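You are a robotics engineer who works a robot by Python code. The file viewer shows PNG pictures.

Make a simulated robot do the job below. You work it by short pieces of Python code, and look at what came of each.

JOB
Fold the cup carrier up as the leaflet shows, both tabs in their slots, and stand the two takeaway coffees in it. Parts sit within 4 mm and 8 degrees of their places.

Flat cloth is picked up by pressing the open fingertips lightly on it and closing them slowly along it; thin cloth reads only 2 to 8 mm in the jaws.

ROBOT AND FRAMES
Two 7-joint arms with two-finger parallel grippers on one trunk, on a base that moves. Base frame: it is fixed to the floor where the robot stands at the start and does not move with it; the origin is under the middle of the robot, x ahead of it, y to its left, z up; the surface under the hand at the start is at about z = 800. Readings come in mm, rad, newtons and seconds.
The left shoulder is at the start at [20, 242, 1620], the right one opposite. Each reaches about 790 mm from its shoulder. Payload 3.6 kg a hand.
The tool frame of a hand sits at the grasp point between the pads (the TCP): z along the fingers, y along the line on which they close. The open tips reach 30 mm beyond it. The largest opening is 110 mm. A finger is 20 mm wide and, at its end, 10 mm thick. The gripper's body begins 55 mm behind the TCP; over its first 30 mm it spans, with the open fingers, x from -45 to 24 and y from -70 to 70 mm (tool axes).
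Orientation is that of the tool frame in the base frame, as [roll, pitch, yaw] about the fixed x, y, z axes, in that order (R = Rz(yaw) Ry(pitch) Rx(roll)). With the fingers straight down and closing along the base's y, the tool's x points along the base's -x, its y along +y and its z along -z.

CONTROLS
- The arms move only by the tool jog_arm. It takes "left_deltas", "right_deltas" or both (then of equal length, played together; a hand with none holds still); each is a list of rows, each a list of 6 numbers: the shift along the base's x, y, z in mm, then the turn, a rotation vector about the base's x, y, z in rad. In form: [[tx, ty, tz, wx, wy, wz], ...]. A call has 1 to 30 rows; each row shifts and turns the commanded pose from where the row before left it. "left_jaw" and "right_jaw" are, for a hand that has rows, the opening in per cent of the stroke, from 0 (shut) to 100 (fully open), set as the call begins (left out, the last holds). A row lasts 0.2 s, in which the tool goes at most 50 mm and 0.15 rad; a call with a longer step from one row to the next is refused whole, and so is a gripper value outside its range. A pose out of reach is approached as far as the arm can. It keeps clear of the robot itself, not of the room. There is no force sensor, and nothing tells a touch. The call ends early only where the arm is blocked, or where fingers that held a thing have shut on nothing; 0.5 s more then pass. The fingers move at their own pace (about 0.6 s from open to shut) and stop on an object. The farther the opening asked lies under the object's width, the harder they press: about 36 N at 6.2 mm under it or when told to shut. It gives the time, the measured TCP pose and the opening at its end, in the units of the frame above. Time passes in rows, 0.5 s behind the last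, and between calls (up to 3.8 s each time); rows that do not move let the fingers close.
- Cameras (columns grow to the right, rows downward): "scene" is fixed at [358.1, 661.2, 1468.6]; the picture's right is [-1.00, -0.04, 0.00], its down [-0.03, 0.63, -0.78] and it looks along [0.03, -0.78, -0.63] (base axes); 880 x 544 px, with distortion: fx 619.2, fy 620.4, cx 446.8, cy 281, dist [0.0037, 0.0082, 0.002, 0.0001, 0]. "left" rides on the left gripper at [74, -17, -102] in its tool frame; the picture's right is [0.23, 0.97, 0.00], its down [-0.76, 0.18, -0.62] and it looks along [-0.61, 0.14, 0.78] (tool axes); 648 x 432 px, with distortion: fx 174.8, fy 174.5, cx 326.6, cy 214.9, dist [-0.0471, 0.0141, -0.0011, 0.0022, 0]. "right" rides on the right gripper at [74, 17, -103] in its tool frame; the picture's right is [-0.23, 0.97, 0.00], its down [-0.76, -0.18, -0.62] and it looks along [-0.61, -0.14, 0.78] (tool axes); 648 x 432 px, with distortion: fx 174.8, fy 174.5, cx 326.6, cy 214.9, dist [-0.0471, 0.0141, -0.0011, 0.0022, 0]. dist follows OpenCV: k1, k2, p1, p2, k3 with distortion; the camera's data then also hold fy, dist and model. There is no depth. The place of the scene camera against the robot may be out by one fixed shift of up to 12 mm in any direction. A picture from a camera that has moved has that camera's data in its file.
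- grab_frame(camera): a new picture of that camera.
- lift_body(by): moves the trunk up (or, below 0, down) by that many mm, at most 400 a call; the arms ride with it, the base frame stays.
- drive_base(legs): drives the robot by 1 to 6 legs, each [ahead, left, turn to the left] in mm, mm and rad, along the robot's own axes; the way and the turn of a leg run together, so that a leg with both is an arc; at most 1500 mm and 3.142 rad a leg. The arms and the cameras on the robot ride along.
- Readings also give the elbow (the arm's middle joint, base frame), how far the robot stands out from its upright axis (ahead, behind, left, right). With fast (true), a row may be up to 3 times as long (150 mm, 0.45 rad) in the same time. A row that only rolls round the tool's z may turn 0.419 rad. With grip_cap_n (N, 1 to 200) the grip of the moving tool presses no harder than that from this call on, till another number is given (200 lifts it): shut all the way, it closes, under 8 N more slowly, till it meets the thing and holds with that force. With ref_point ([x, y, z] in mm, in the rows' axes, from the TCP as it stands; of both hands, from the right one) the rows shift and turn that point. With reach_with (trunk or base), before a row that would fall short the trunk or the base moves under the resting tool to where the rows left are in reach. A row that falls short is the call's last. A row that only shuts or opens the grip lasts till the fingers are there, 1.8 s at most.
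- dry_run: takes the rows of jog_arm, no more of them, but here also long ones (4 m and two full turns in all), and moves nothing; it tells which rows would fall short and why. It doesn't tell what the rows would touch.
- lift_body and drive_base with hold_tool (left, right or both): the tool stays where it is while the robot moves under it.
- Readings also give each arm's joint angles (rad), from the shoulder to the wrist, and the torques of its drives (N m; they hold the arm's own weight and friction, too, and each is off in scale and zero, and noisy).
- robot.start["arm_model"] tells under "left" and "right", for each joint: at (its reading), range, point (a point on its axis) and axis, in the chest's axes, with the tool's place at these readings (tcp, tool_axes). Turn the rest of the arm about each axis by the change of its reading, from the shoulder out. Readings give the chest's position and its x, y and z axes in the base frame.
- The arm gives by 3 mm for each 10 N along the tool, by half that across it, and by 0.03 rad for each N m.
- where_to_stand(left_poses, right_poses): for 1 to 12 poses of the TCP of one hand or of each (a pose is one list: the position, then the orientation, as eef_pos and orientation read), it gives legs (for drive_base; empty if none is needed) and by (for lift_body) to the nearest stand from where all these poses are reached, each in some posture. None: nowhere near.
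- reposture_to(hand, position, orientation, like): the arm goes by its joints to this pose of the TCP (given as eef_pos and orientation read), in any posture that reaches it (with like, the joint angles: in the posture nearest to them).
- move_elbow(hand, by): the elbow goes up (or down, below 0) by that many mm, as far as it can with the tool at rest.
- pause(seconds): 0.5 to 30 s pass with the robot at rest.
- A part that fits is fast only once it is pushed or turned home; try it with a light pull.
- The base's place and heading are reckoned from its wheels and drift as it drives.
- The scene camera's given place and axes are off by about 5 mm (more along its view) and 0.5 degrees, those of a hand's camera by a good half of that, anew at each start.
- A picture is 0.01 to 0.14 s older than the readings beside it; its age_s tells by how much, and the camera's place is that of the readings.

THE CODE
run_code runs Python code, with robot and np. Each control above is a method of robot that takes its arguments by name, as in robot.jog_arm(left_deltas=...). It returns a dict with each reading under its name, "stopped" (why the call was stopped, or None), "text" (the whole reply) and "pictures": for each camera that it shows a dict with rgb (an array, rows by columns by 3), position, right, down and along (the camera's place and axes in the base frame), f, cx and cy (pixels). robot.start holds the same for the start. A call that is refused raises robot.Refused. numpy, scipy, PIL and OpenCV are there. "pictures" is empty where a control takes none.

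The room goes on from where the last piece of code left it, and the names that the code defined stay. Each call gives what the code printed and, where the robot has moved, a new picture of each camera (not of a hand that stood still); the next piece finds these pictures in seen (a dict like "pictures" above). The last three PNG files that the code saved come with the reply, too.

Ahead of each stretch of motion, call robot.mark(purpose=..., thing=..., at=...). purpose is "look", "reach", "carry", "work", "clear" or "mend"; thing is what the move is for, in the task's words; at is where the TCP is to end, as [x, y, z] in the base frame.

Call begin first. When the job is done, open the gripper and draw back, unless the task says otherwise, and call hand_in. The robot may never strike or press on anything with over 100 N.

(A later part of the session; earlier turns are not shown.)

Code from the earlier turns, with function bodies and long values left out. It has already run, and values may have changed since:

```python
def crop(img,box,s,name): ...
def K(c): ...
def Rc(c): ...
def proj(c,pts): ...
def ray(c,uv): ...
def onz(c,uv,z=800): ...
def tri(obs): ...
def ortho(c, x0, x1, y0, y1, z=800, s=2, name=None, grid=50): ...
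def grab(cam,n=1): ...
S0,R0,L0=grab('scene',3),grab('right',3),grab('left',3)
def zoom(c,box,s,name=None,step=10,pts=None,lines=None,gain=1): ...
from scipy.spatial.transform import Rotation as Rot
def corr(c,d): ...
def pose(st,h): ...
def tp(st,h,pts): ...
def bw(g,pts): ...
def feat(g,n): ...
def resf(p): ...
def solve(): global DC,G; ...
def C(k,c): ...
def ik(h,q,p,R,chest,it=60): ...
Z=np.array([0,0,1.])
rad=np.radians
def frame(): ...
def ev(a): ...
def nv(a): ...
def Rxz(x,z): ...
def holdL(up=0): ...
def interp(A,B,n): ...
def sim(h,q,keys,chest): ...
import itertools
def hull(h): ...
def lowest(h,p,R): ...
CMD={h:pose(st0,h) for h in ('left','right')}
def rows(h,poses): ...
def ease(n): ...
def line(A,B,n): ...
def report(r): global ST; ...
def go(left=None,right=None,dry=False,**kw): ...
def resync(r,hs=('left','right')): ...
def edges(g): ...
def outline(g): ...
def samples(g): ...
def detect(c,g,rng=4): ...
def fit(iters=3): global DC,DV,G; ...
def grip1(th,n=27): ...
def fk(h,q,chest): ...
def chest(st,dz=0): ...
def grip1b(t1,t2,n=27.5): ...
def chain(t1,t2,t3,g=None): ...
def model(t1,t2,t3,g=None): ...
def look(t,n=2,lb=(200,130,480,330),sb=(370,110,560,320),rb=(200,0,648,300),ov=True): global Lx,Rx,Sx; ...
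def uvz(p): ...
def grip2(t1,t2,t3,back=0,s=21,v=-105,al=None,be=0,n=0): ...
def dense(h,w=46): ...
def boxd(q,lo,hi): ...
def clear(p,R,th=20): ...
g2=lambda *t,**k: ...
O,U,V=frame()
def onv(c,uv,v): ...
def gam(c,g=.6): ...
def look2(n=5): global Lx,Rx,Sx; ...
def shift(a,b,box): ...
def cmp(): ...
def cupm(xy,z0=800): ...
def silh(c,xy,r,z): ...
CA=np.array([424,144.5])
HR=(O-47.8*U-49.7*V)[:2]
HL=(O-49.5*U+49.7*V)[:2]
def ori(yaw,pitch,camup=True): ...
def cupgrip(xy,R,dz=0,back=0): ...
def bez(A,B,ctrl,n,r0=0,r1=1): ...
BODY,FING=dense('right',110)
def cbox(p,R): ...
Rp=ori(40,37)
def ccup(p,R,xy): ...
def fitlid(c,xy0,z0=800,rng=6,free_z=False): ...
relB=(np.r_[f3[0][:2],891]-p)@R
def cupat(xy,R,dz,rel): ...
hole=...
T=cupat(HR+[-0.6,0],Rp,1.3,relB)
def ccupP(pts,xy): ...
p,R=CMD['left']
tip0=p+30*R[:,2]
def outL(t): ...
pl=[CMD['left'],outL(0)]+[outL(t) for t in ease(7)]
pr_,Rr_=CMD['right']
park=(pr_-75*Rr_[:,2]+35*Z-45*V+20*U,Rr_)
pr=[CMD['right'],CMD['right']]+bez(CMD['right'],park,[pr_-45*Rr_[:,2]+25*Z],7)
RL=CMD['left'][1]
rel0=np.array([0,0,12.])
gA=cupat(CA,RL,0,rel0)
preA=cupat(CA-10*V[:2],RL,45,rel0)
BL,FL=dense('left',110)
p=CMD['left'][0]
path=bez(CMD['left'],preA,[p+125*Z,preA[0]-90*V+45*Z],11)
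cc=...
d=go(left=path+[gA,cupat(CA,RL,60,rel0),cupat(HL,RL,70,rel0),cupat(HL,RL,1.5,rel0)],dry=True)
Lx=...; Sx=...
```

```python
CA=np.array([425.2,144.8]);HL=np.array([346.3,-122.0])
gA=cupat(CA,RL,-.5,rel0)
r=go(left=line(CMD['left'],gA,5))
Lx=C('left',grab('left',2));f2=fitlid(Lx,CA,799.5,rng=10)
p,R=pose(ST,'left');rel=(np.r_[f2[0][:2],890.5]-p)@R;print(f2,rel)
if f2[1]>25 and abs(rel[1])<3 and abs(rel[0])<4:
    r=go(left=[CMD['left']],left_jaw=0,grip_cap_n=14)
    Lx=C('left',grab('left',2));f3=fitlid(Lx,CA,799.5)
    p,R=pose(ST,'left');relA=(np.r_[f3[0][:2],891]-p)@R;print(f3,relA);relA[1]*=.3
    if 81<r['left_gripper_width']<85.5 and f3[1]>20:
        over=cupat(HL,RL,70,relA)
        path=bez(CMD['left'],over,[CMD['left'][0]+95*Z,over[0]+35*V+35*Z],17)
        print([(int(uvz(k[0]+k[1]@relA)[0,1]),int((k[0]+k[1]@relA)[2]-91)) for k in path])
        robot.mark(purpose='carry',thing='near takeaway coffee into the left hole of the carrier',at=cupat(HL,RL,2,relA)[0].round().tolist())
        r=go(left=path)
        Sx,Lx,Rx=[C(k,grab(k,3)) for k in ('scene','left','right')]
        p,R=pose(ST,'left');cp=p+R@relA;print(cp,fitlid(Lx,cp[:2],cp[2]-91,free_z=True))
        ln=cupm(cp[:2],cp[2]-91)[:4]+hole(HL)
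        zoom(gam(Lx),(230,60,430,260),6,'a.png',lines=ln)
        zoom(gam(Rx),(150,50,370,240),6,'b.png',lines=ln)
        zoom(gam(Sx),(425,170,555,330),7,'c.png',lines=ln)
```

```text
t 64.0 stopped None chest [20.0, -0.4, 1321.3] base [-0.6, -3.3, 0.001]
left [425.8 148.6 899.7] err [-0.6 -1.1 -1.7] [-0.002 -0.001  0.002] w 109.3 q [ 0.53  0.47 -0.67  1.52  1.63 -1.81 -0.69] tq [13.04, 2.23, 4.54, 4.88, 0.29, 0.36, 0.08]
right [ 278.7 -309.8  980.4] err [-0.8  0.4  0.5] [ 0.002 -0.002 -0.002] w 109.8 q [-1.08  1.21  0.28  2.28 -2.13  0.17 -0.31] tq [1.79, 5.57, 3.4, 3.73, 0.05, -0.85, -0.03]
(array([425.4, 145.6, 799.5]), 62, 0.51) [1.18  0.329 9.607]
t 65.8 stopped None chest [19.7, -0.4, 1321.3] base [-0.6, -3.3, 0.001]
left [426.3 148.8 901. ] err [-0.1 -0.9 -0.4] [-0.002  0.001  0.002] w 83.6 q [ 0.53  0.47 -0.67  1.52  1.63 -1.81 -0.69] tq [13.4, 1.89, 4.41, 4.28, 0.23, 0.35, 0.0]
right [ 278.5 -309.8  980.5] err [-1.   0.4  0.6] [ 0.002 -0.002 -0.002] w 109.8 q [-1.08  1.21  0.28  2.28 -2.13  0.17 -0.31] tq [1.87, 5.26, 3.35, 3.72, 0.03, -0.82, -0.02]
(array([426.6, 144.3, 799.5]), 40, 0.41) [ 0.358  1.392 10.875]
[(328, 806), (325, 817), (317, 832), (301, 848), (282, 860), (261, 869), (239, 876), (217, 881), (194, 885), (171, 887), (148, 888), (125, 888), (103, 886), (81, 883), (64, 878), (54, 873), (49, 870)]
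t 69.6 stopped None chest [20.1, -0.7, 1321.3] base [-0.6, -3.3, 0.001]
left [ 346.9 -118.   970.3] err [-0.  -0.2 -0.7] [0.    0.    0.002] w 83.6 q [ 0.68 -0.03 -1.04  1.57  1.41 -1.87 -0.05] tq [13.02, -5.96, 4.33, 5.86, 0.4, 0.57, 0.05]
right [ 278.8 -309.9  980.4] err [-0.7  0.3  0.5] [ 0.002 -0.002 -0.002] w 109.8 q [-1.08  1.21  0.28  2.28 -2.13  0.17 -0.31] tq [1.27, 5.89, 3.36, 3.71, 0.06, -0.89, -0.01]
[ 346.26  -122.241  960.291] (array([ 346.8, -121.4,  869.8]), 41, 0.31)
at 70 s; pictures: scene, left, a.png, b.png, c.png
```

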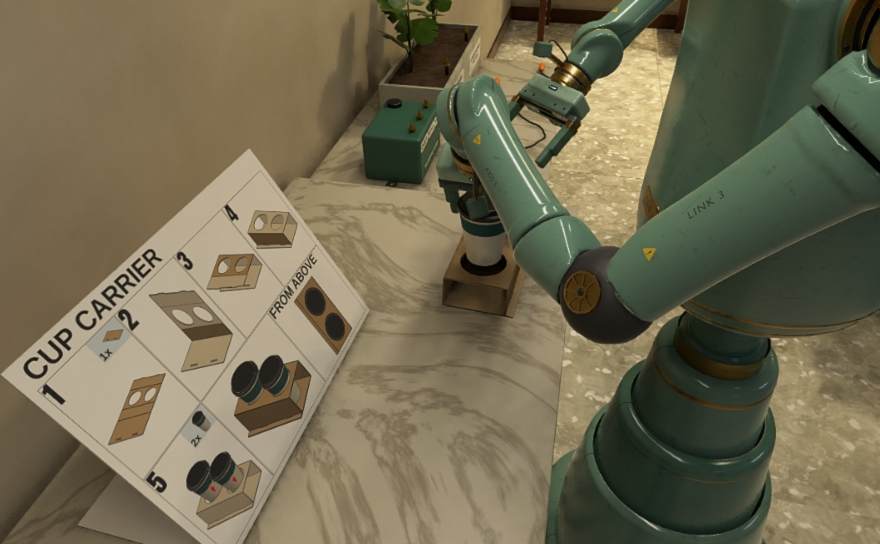

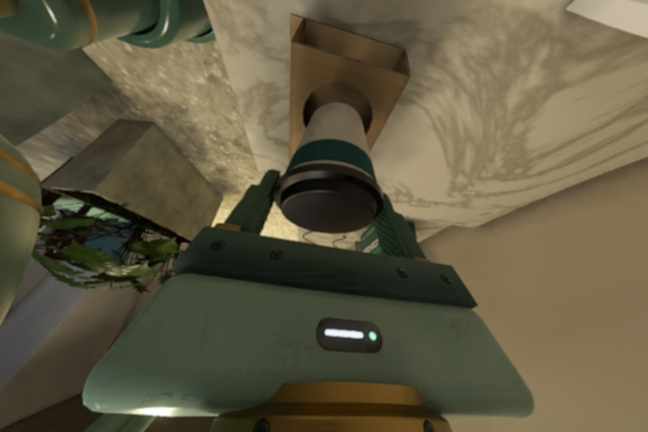

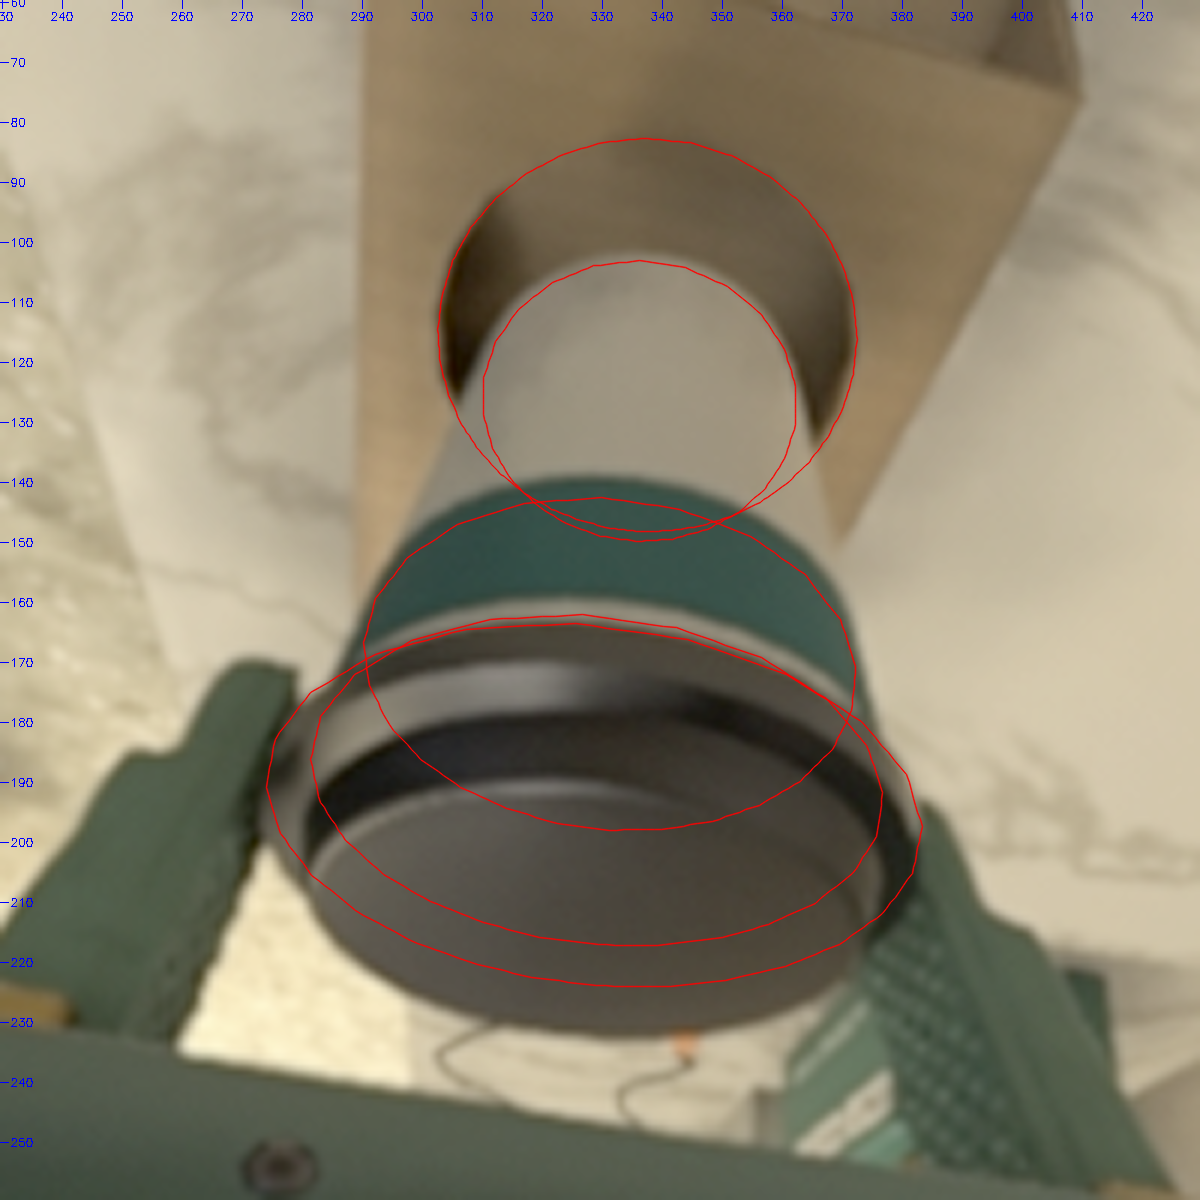

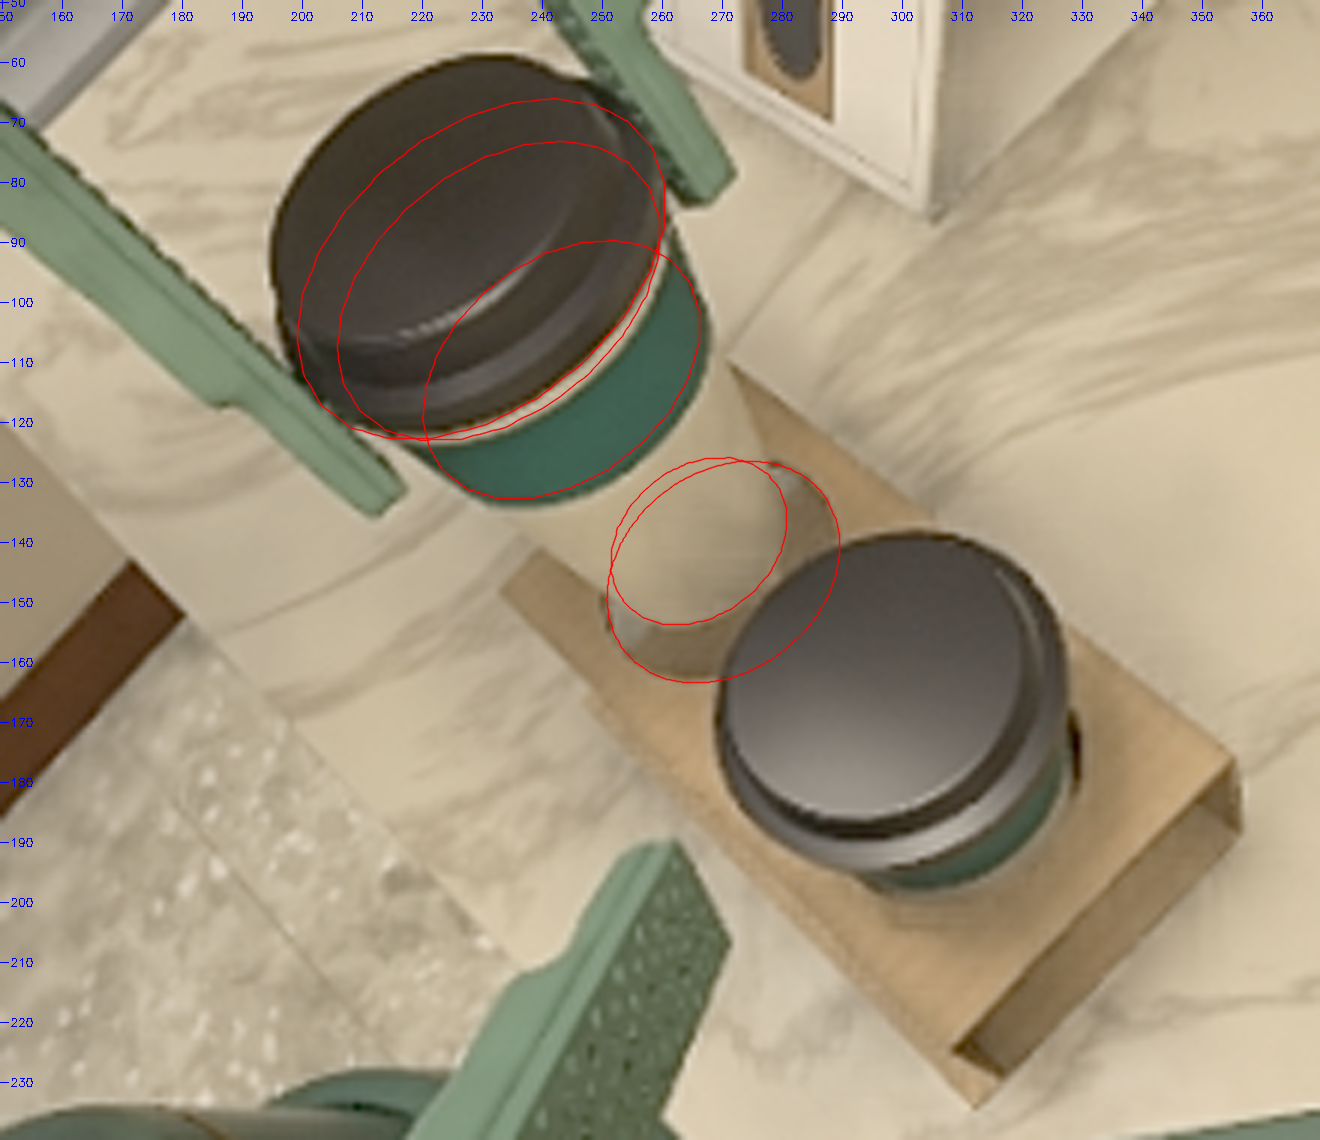

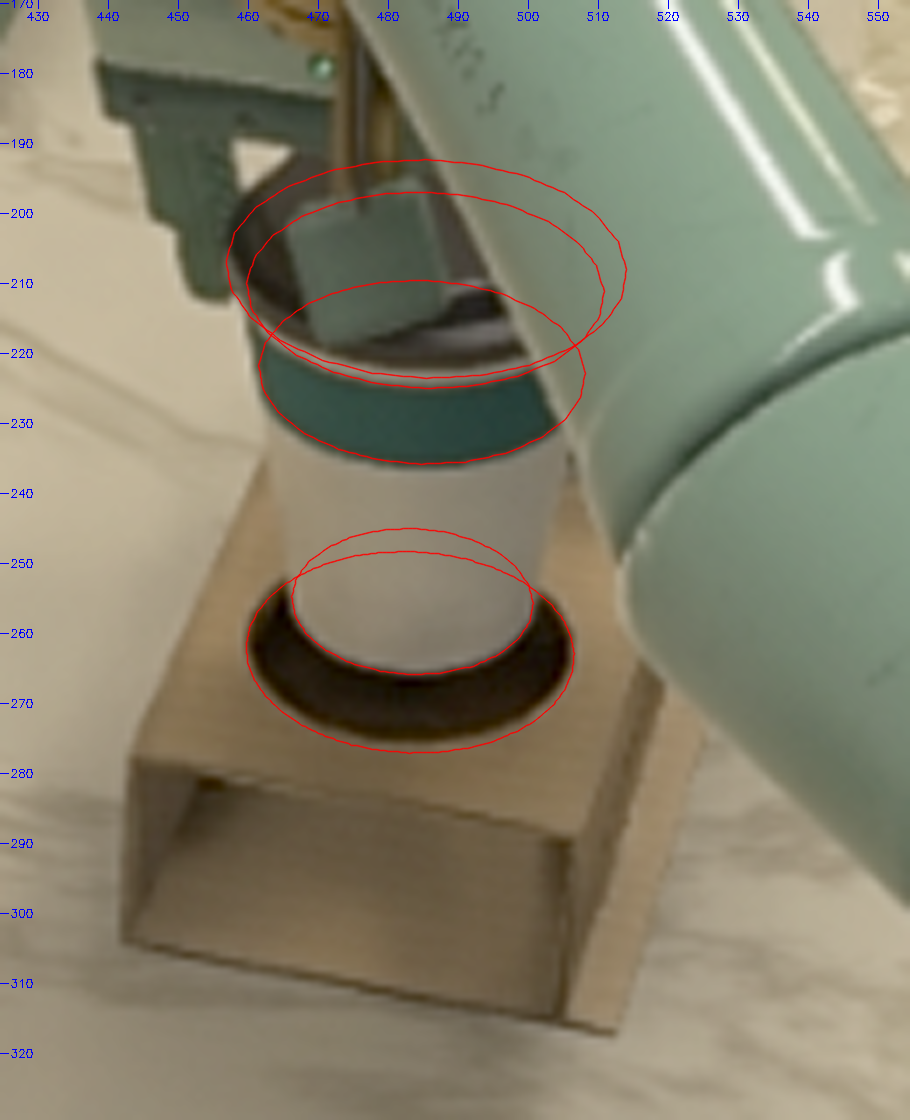

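```python
T=cupat(HL-0.5*V[:2],RL,1.5,relA)
r=go(left=line(CMD['left'],T,9))
p,R=pose(r,'left');print('cup bottom',(p+R@relA)[2]-91)
if r['stopped'] is None and abs((p+R@relA)[2]-91-802.5)<2:
    p=CMD['left'][0];away=(p+95*Z+120*V+10*U,RL)
    path=[CMD['left'],CMD['left']]+bez(CMD['left'],away,[p-75*RL[:,2]],8)
    d=go(left=path,dry=True)
    if 'every row' in d['text']:
        robot.mark(purpose='clear',thing='second takeaway coffee',at=away[0].round().tolist())
        r=go(left=path,left_jaw=100)
Sx,Lx,Rx=[C(k,grab(k,4)) for k in ('scene','left','right')]
print(HL,fitlid(Lx,HL,802.5,rng=4),fitlid(Rx,HL,802.5,rng=4),HR,fitlid(Rx,HR,802.5,rng=4))
zoom(gam(Lx),(250,120,410,260),8,'a.png')
zoom(gam(Rx),(215,95,370,240),8,'b.png')
zoom(gam(Sx),(425,180,555,330),7,'c.png')
```

```text
t 71.7 stopped None chest [19.1, 0.8, 1320.4] base [-0.6, -3.3, 0.001]
left [ 347.  -121.   902.9] err [ 0.2 -2.8  0.4] [-0.005 -0.001  0.002] w 83.6 q [ 0.59 -0.04 -1.04  1.4   1.25 -1.67 -0.27] tq [11.0, -4.99, 2.82, 4.86, 0.06, 0.34, -0.01]
right [ 278.2 -308.8  979.9] err [-1.3  1.4 -0. ] [ 0.002 -0.002 -0.002] w 109.8 q [-1.08  1.21  0.28  2.28 -2.13  0.17 -0.31] tq [2.28, 5.83, 3.23, 3.55, 0.03, -0.86, -0.03]
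cup bottom 801.9135803121704
every row is in reach
t 74.4 stopped None chest [20.1, 0.6, 1320.0] base [-0.6, -3.3, 0.001]
left [387.8  -5.5 996.9] err [ 1.3 -0.9 -0.6] [-0.005 -0.001  0.002] w 109.6 q [ 0.72  0.26 -0.9   1.75  1.66 -1.97 -0.1 ] tq [14.35, -2.19, 4.28, 4.15, 0.29, 0.3, 0.09]
right [ 278.7 -309.1  979.7] err [-0.8  1.1 -0.2] [ 0.002 -0.002 -0.002] w 109.8 q [-1.09  1.21  0.28  2.28 -2.13  0.17 -0.31] tq [2.12, 4.64, 3.38, 3.84, 0.0, -0.76, -0.03]
[ 346.3 -122. ] (array([ 343.5, -123.2,  802.5]), 37, 0.15) (array([ 346.3, -122.5,  802.5]), 64, 0.2) [ 323.757 -218.715] (array([ 323.2, -216.6,  802.5]), 50, 0.14)
at 74 s; pictures: scene, left, a.png, b.png, c.png
```

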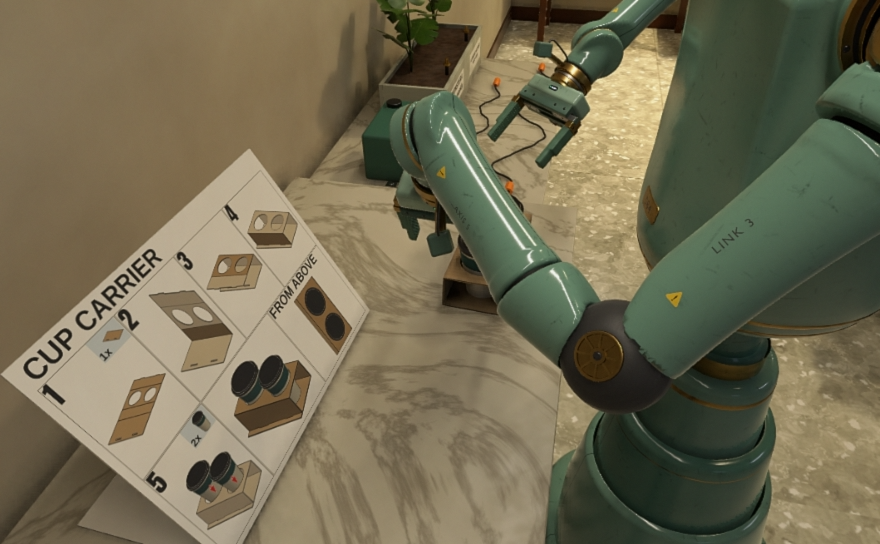

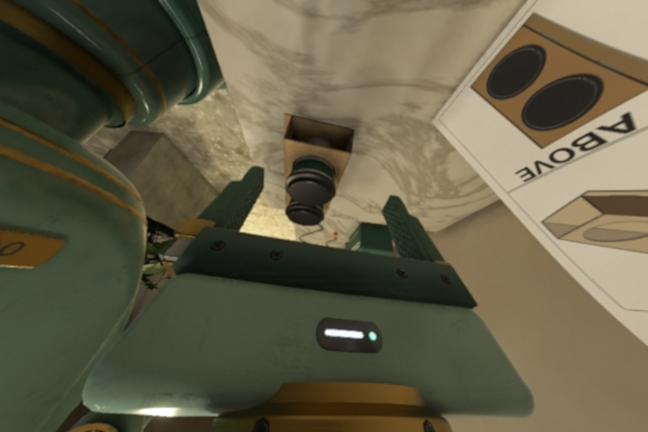

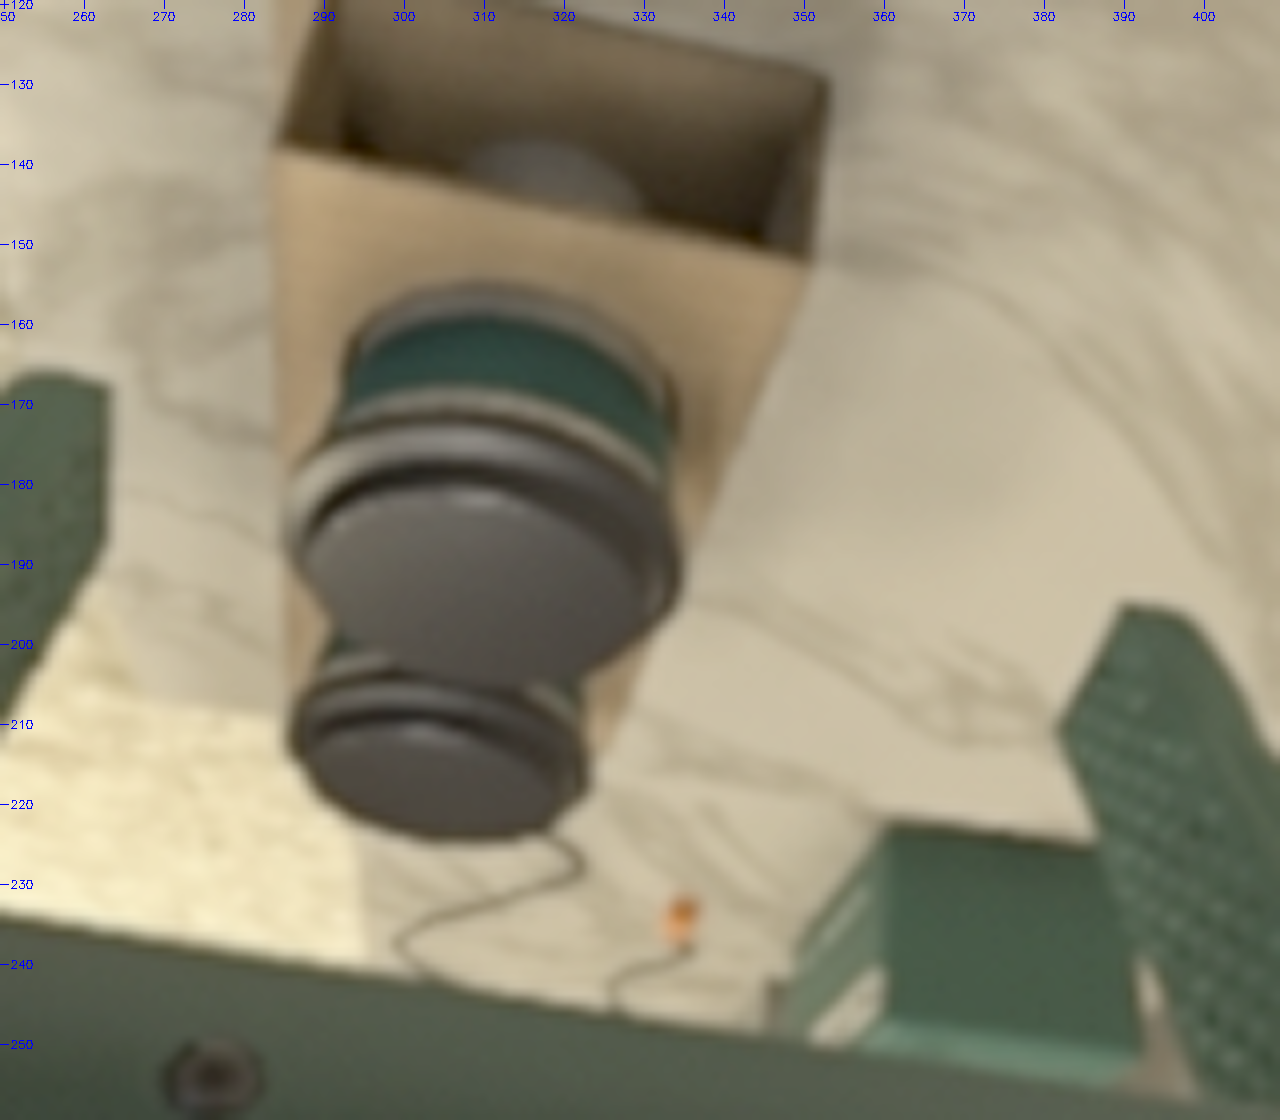

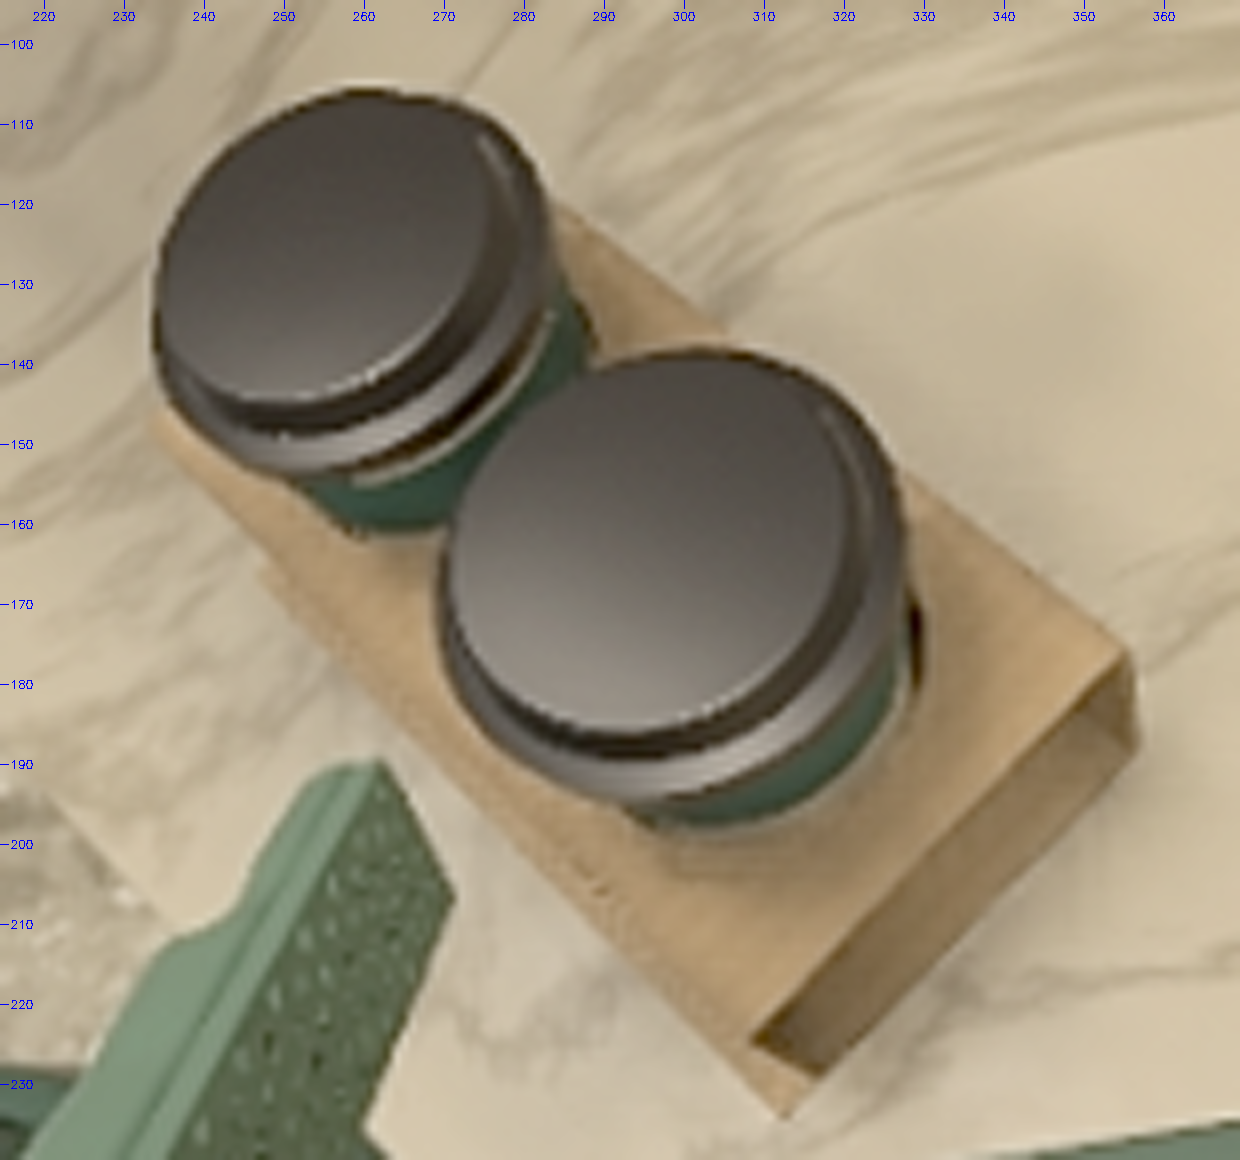

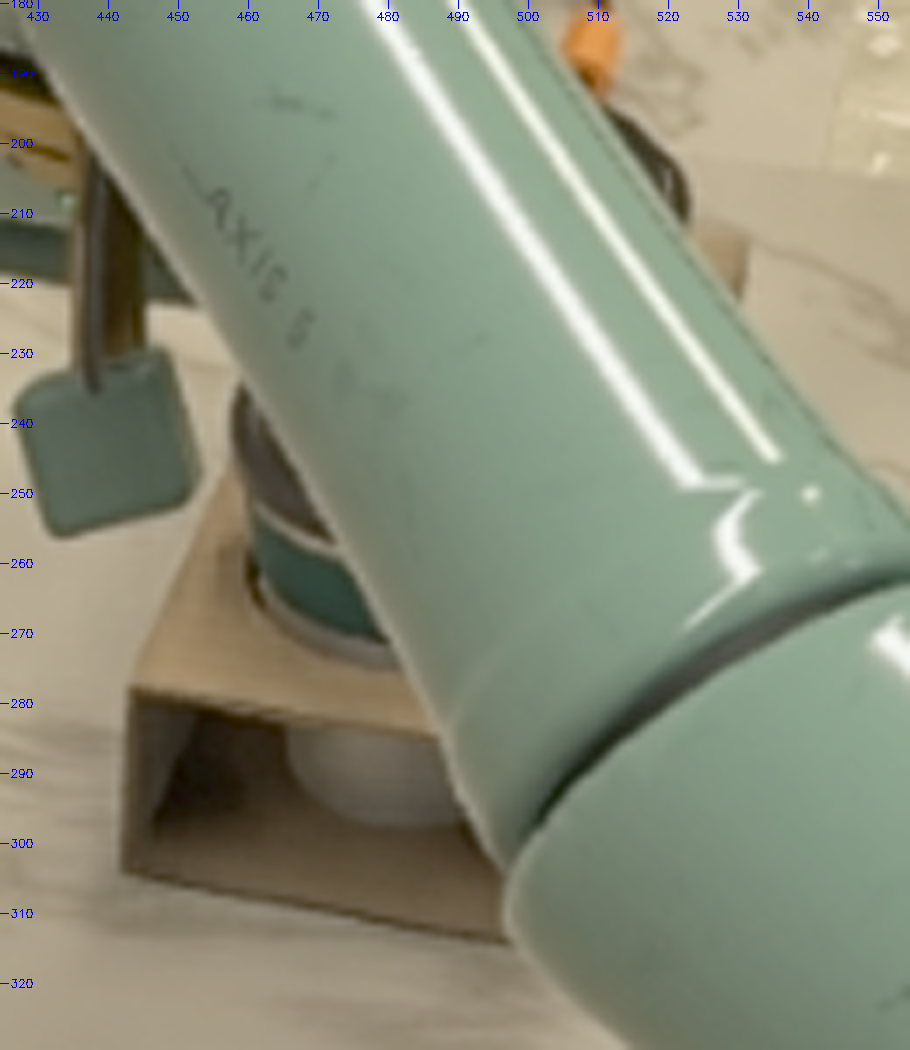

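```python
print('right end: lip, wall foot, top front, top back, back foot');print(onv(Rx,[(312.6,234.3),(317.2,229.3),(308.2,224.6),(355.5,175.7),(357.2,187.5)],-104.7))
print('leaflet',shift(S0,Sx,(150,280,330,440)),'pump',shift(S0,Sx,(358,130,385,182)))
zoom(gam(Lx),(275,105,365,160),14,'a.png',step=5)
zoom(gam(Rx),(295,165,365,240),14,'b.png',step=5)
```

```text
right end: lip, wall foot, top front, top back, back foot
[[-108.4 -104.7   -8.1]
 [ -96.1 -104.7   -6. ]
 [ -97.4 -104.7   47.3]
 [   3.2 -104.7   54.8]
 [   5.6 -104.7    4.3]]
leaflet [-0.    0.01  0.97] pump [ 0.01 -0.01  1.  ]
at 74 s; pictures: a.png, b.png
```

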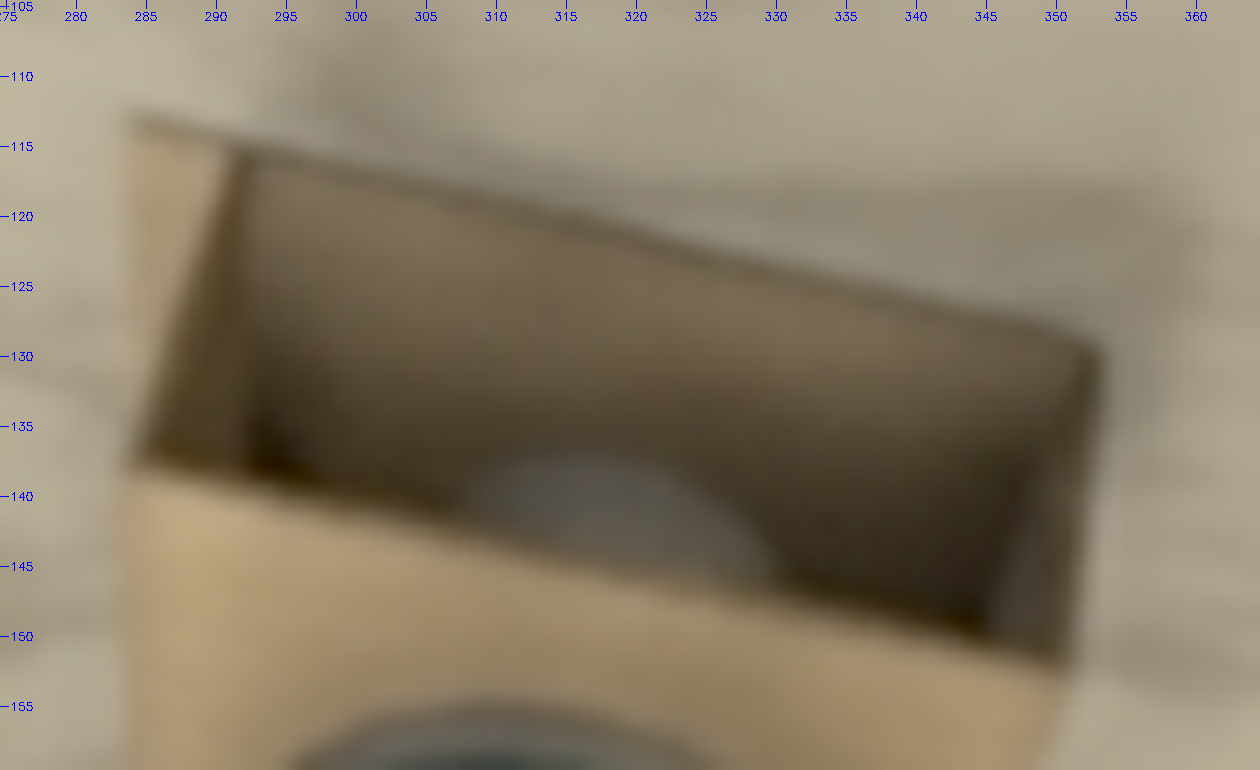

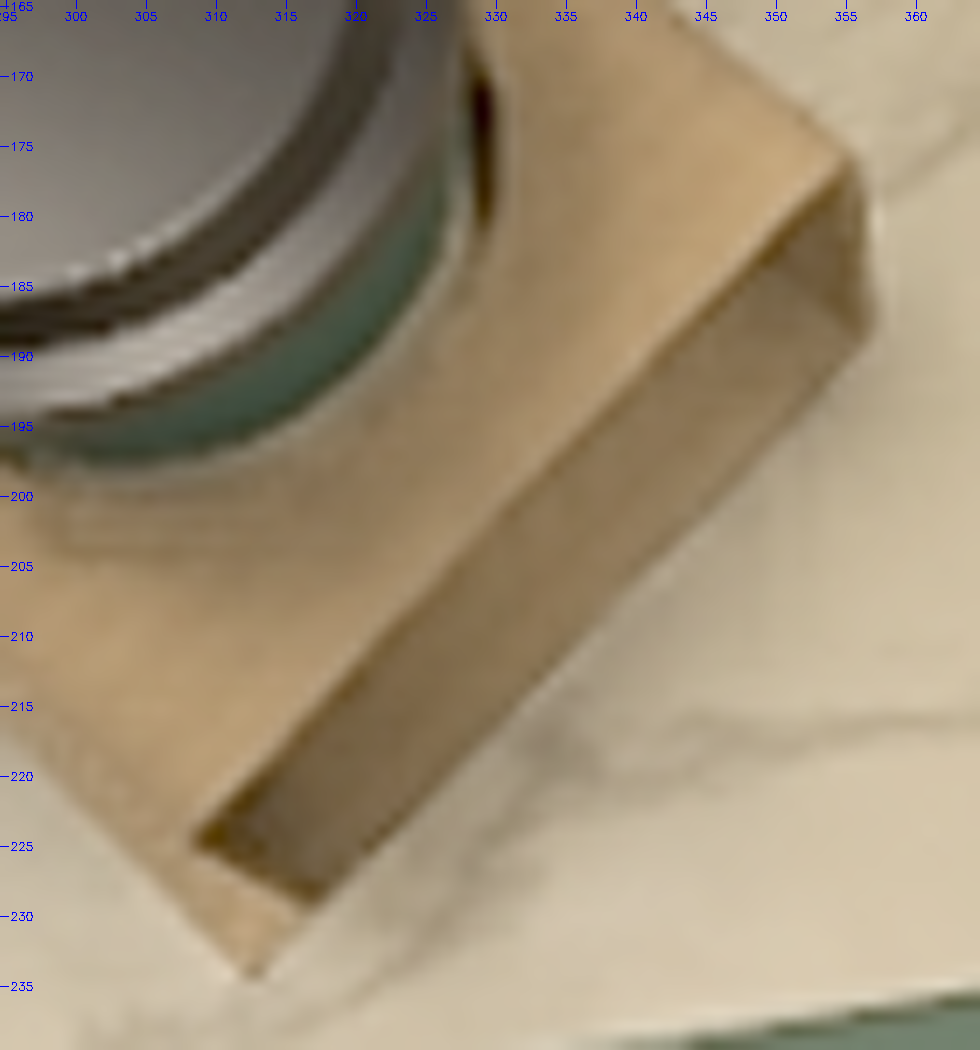

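Request:
hand_in()

```text
Handed in.
```

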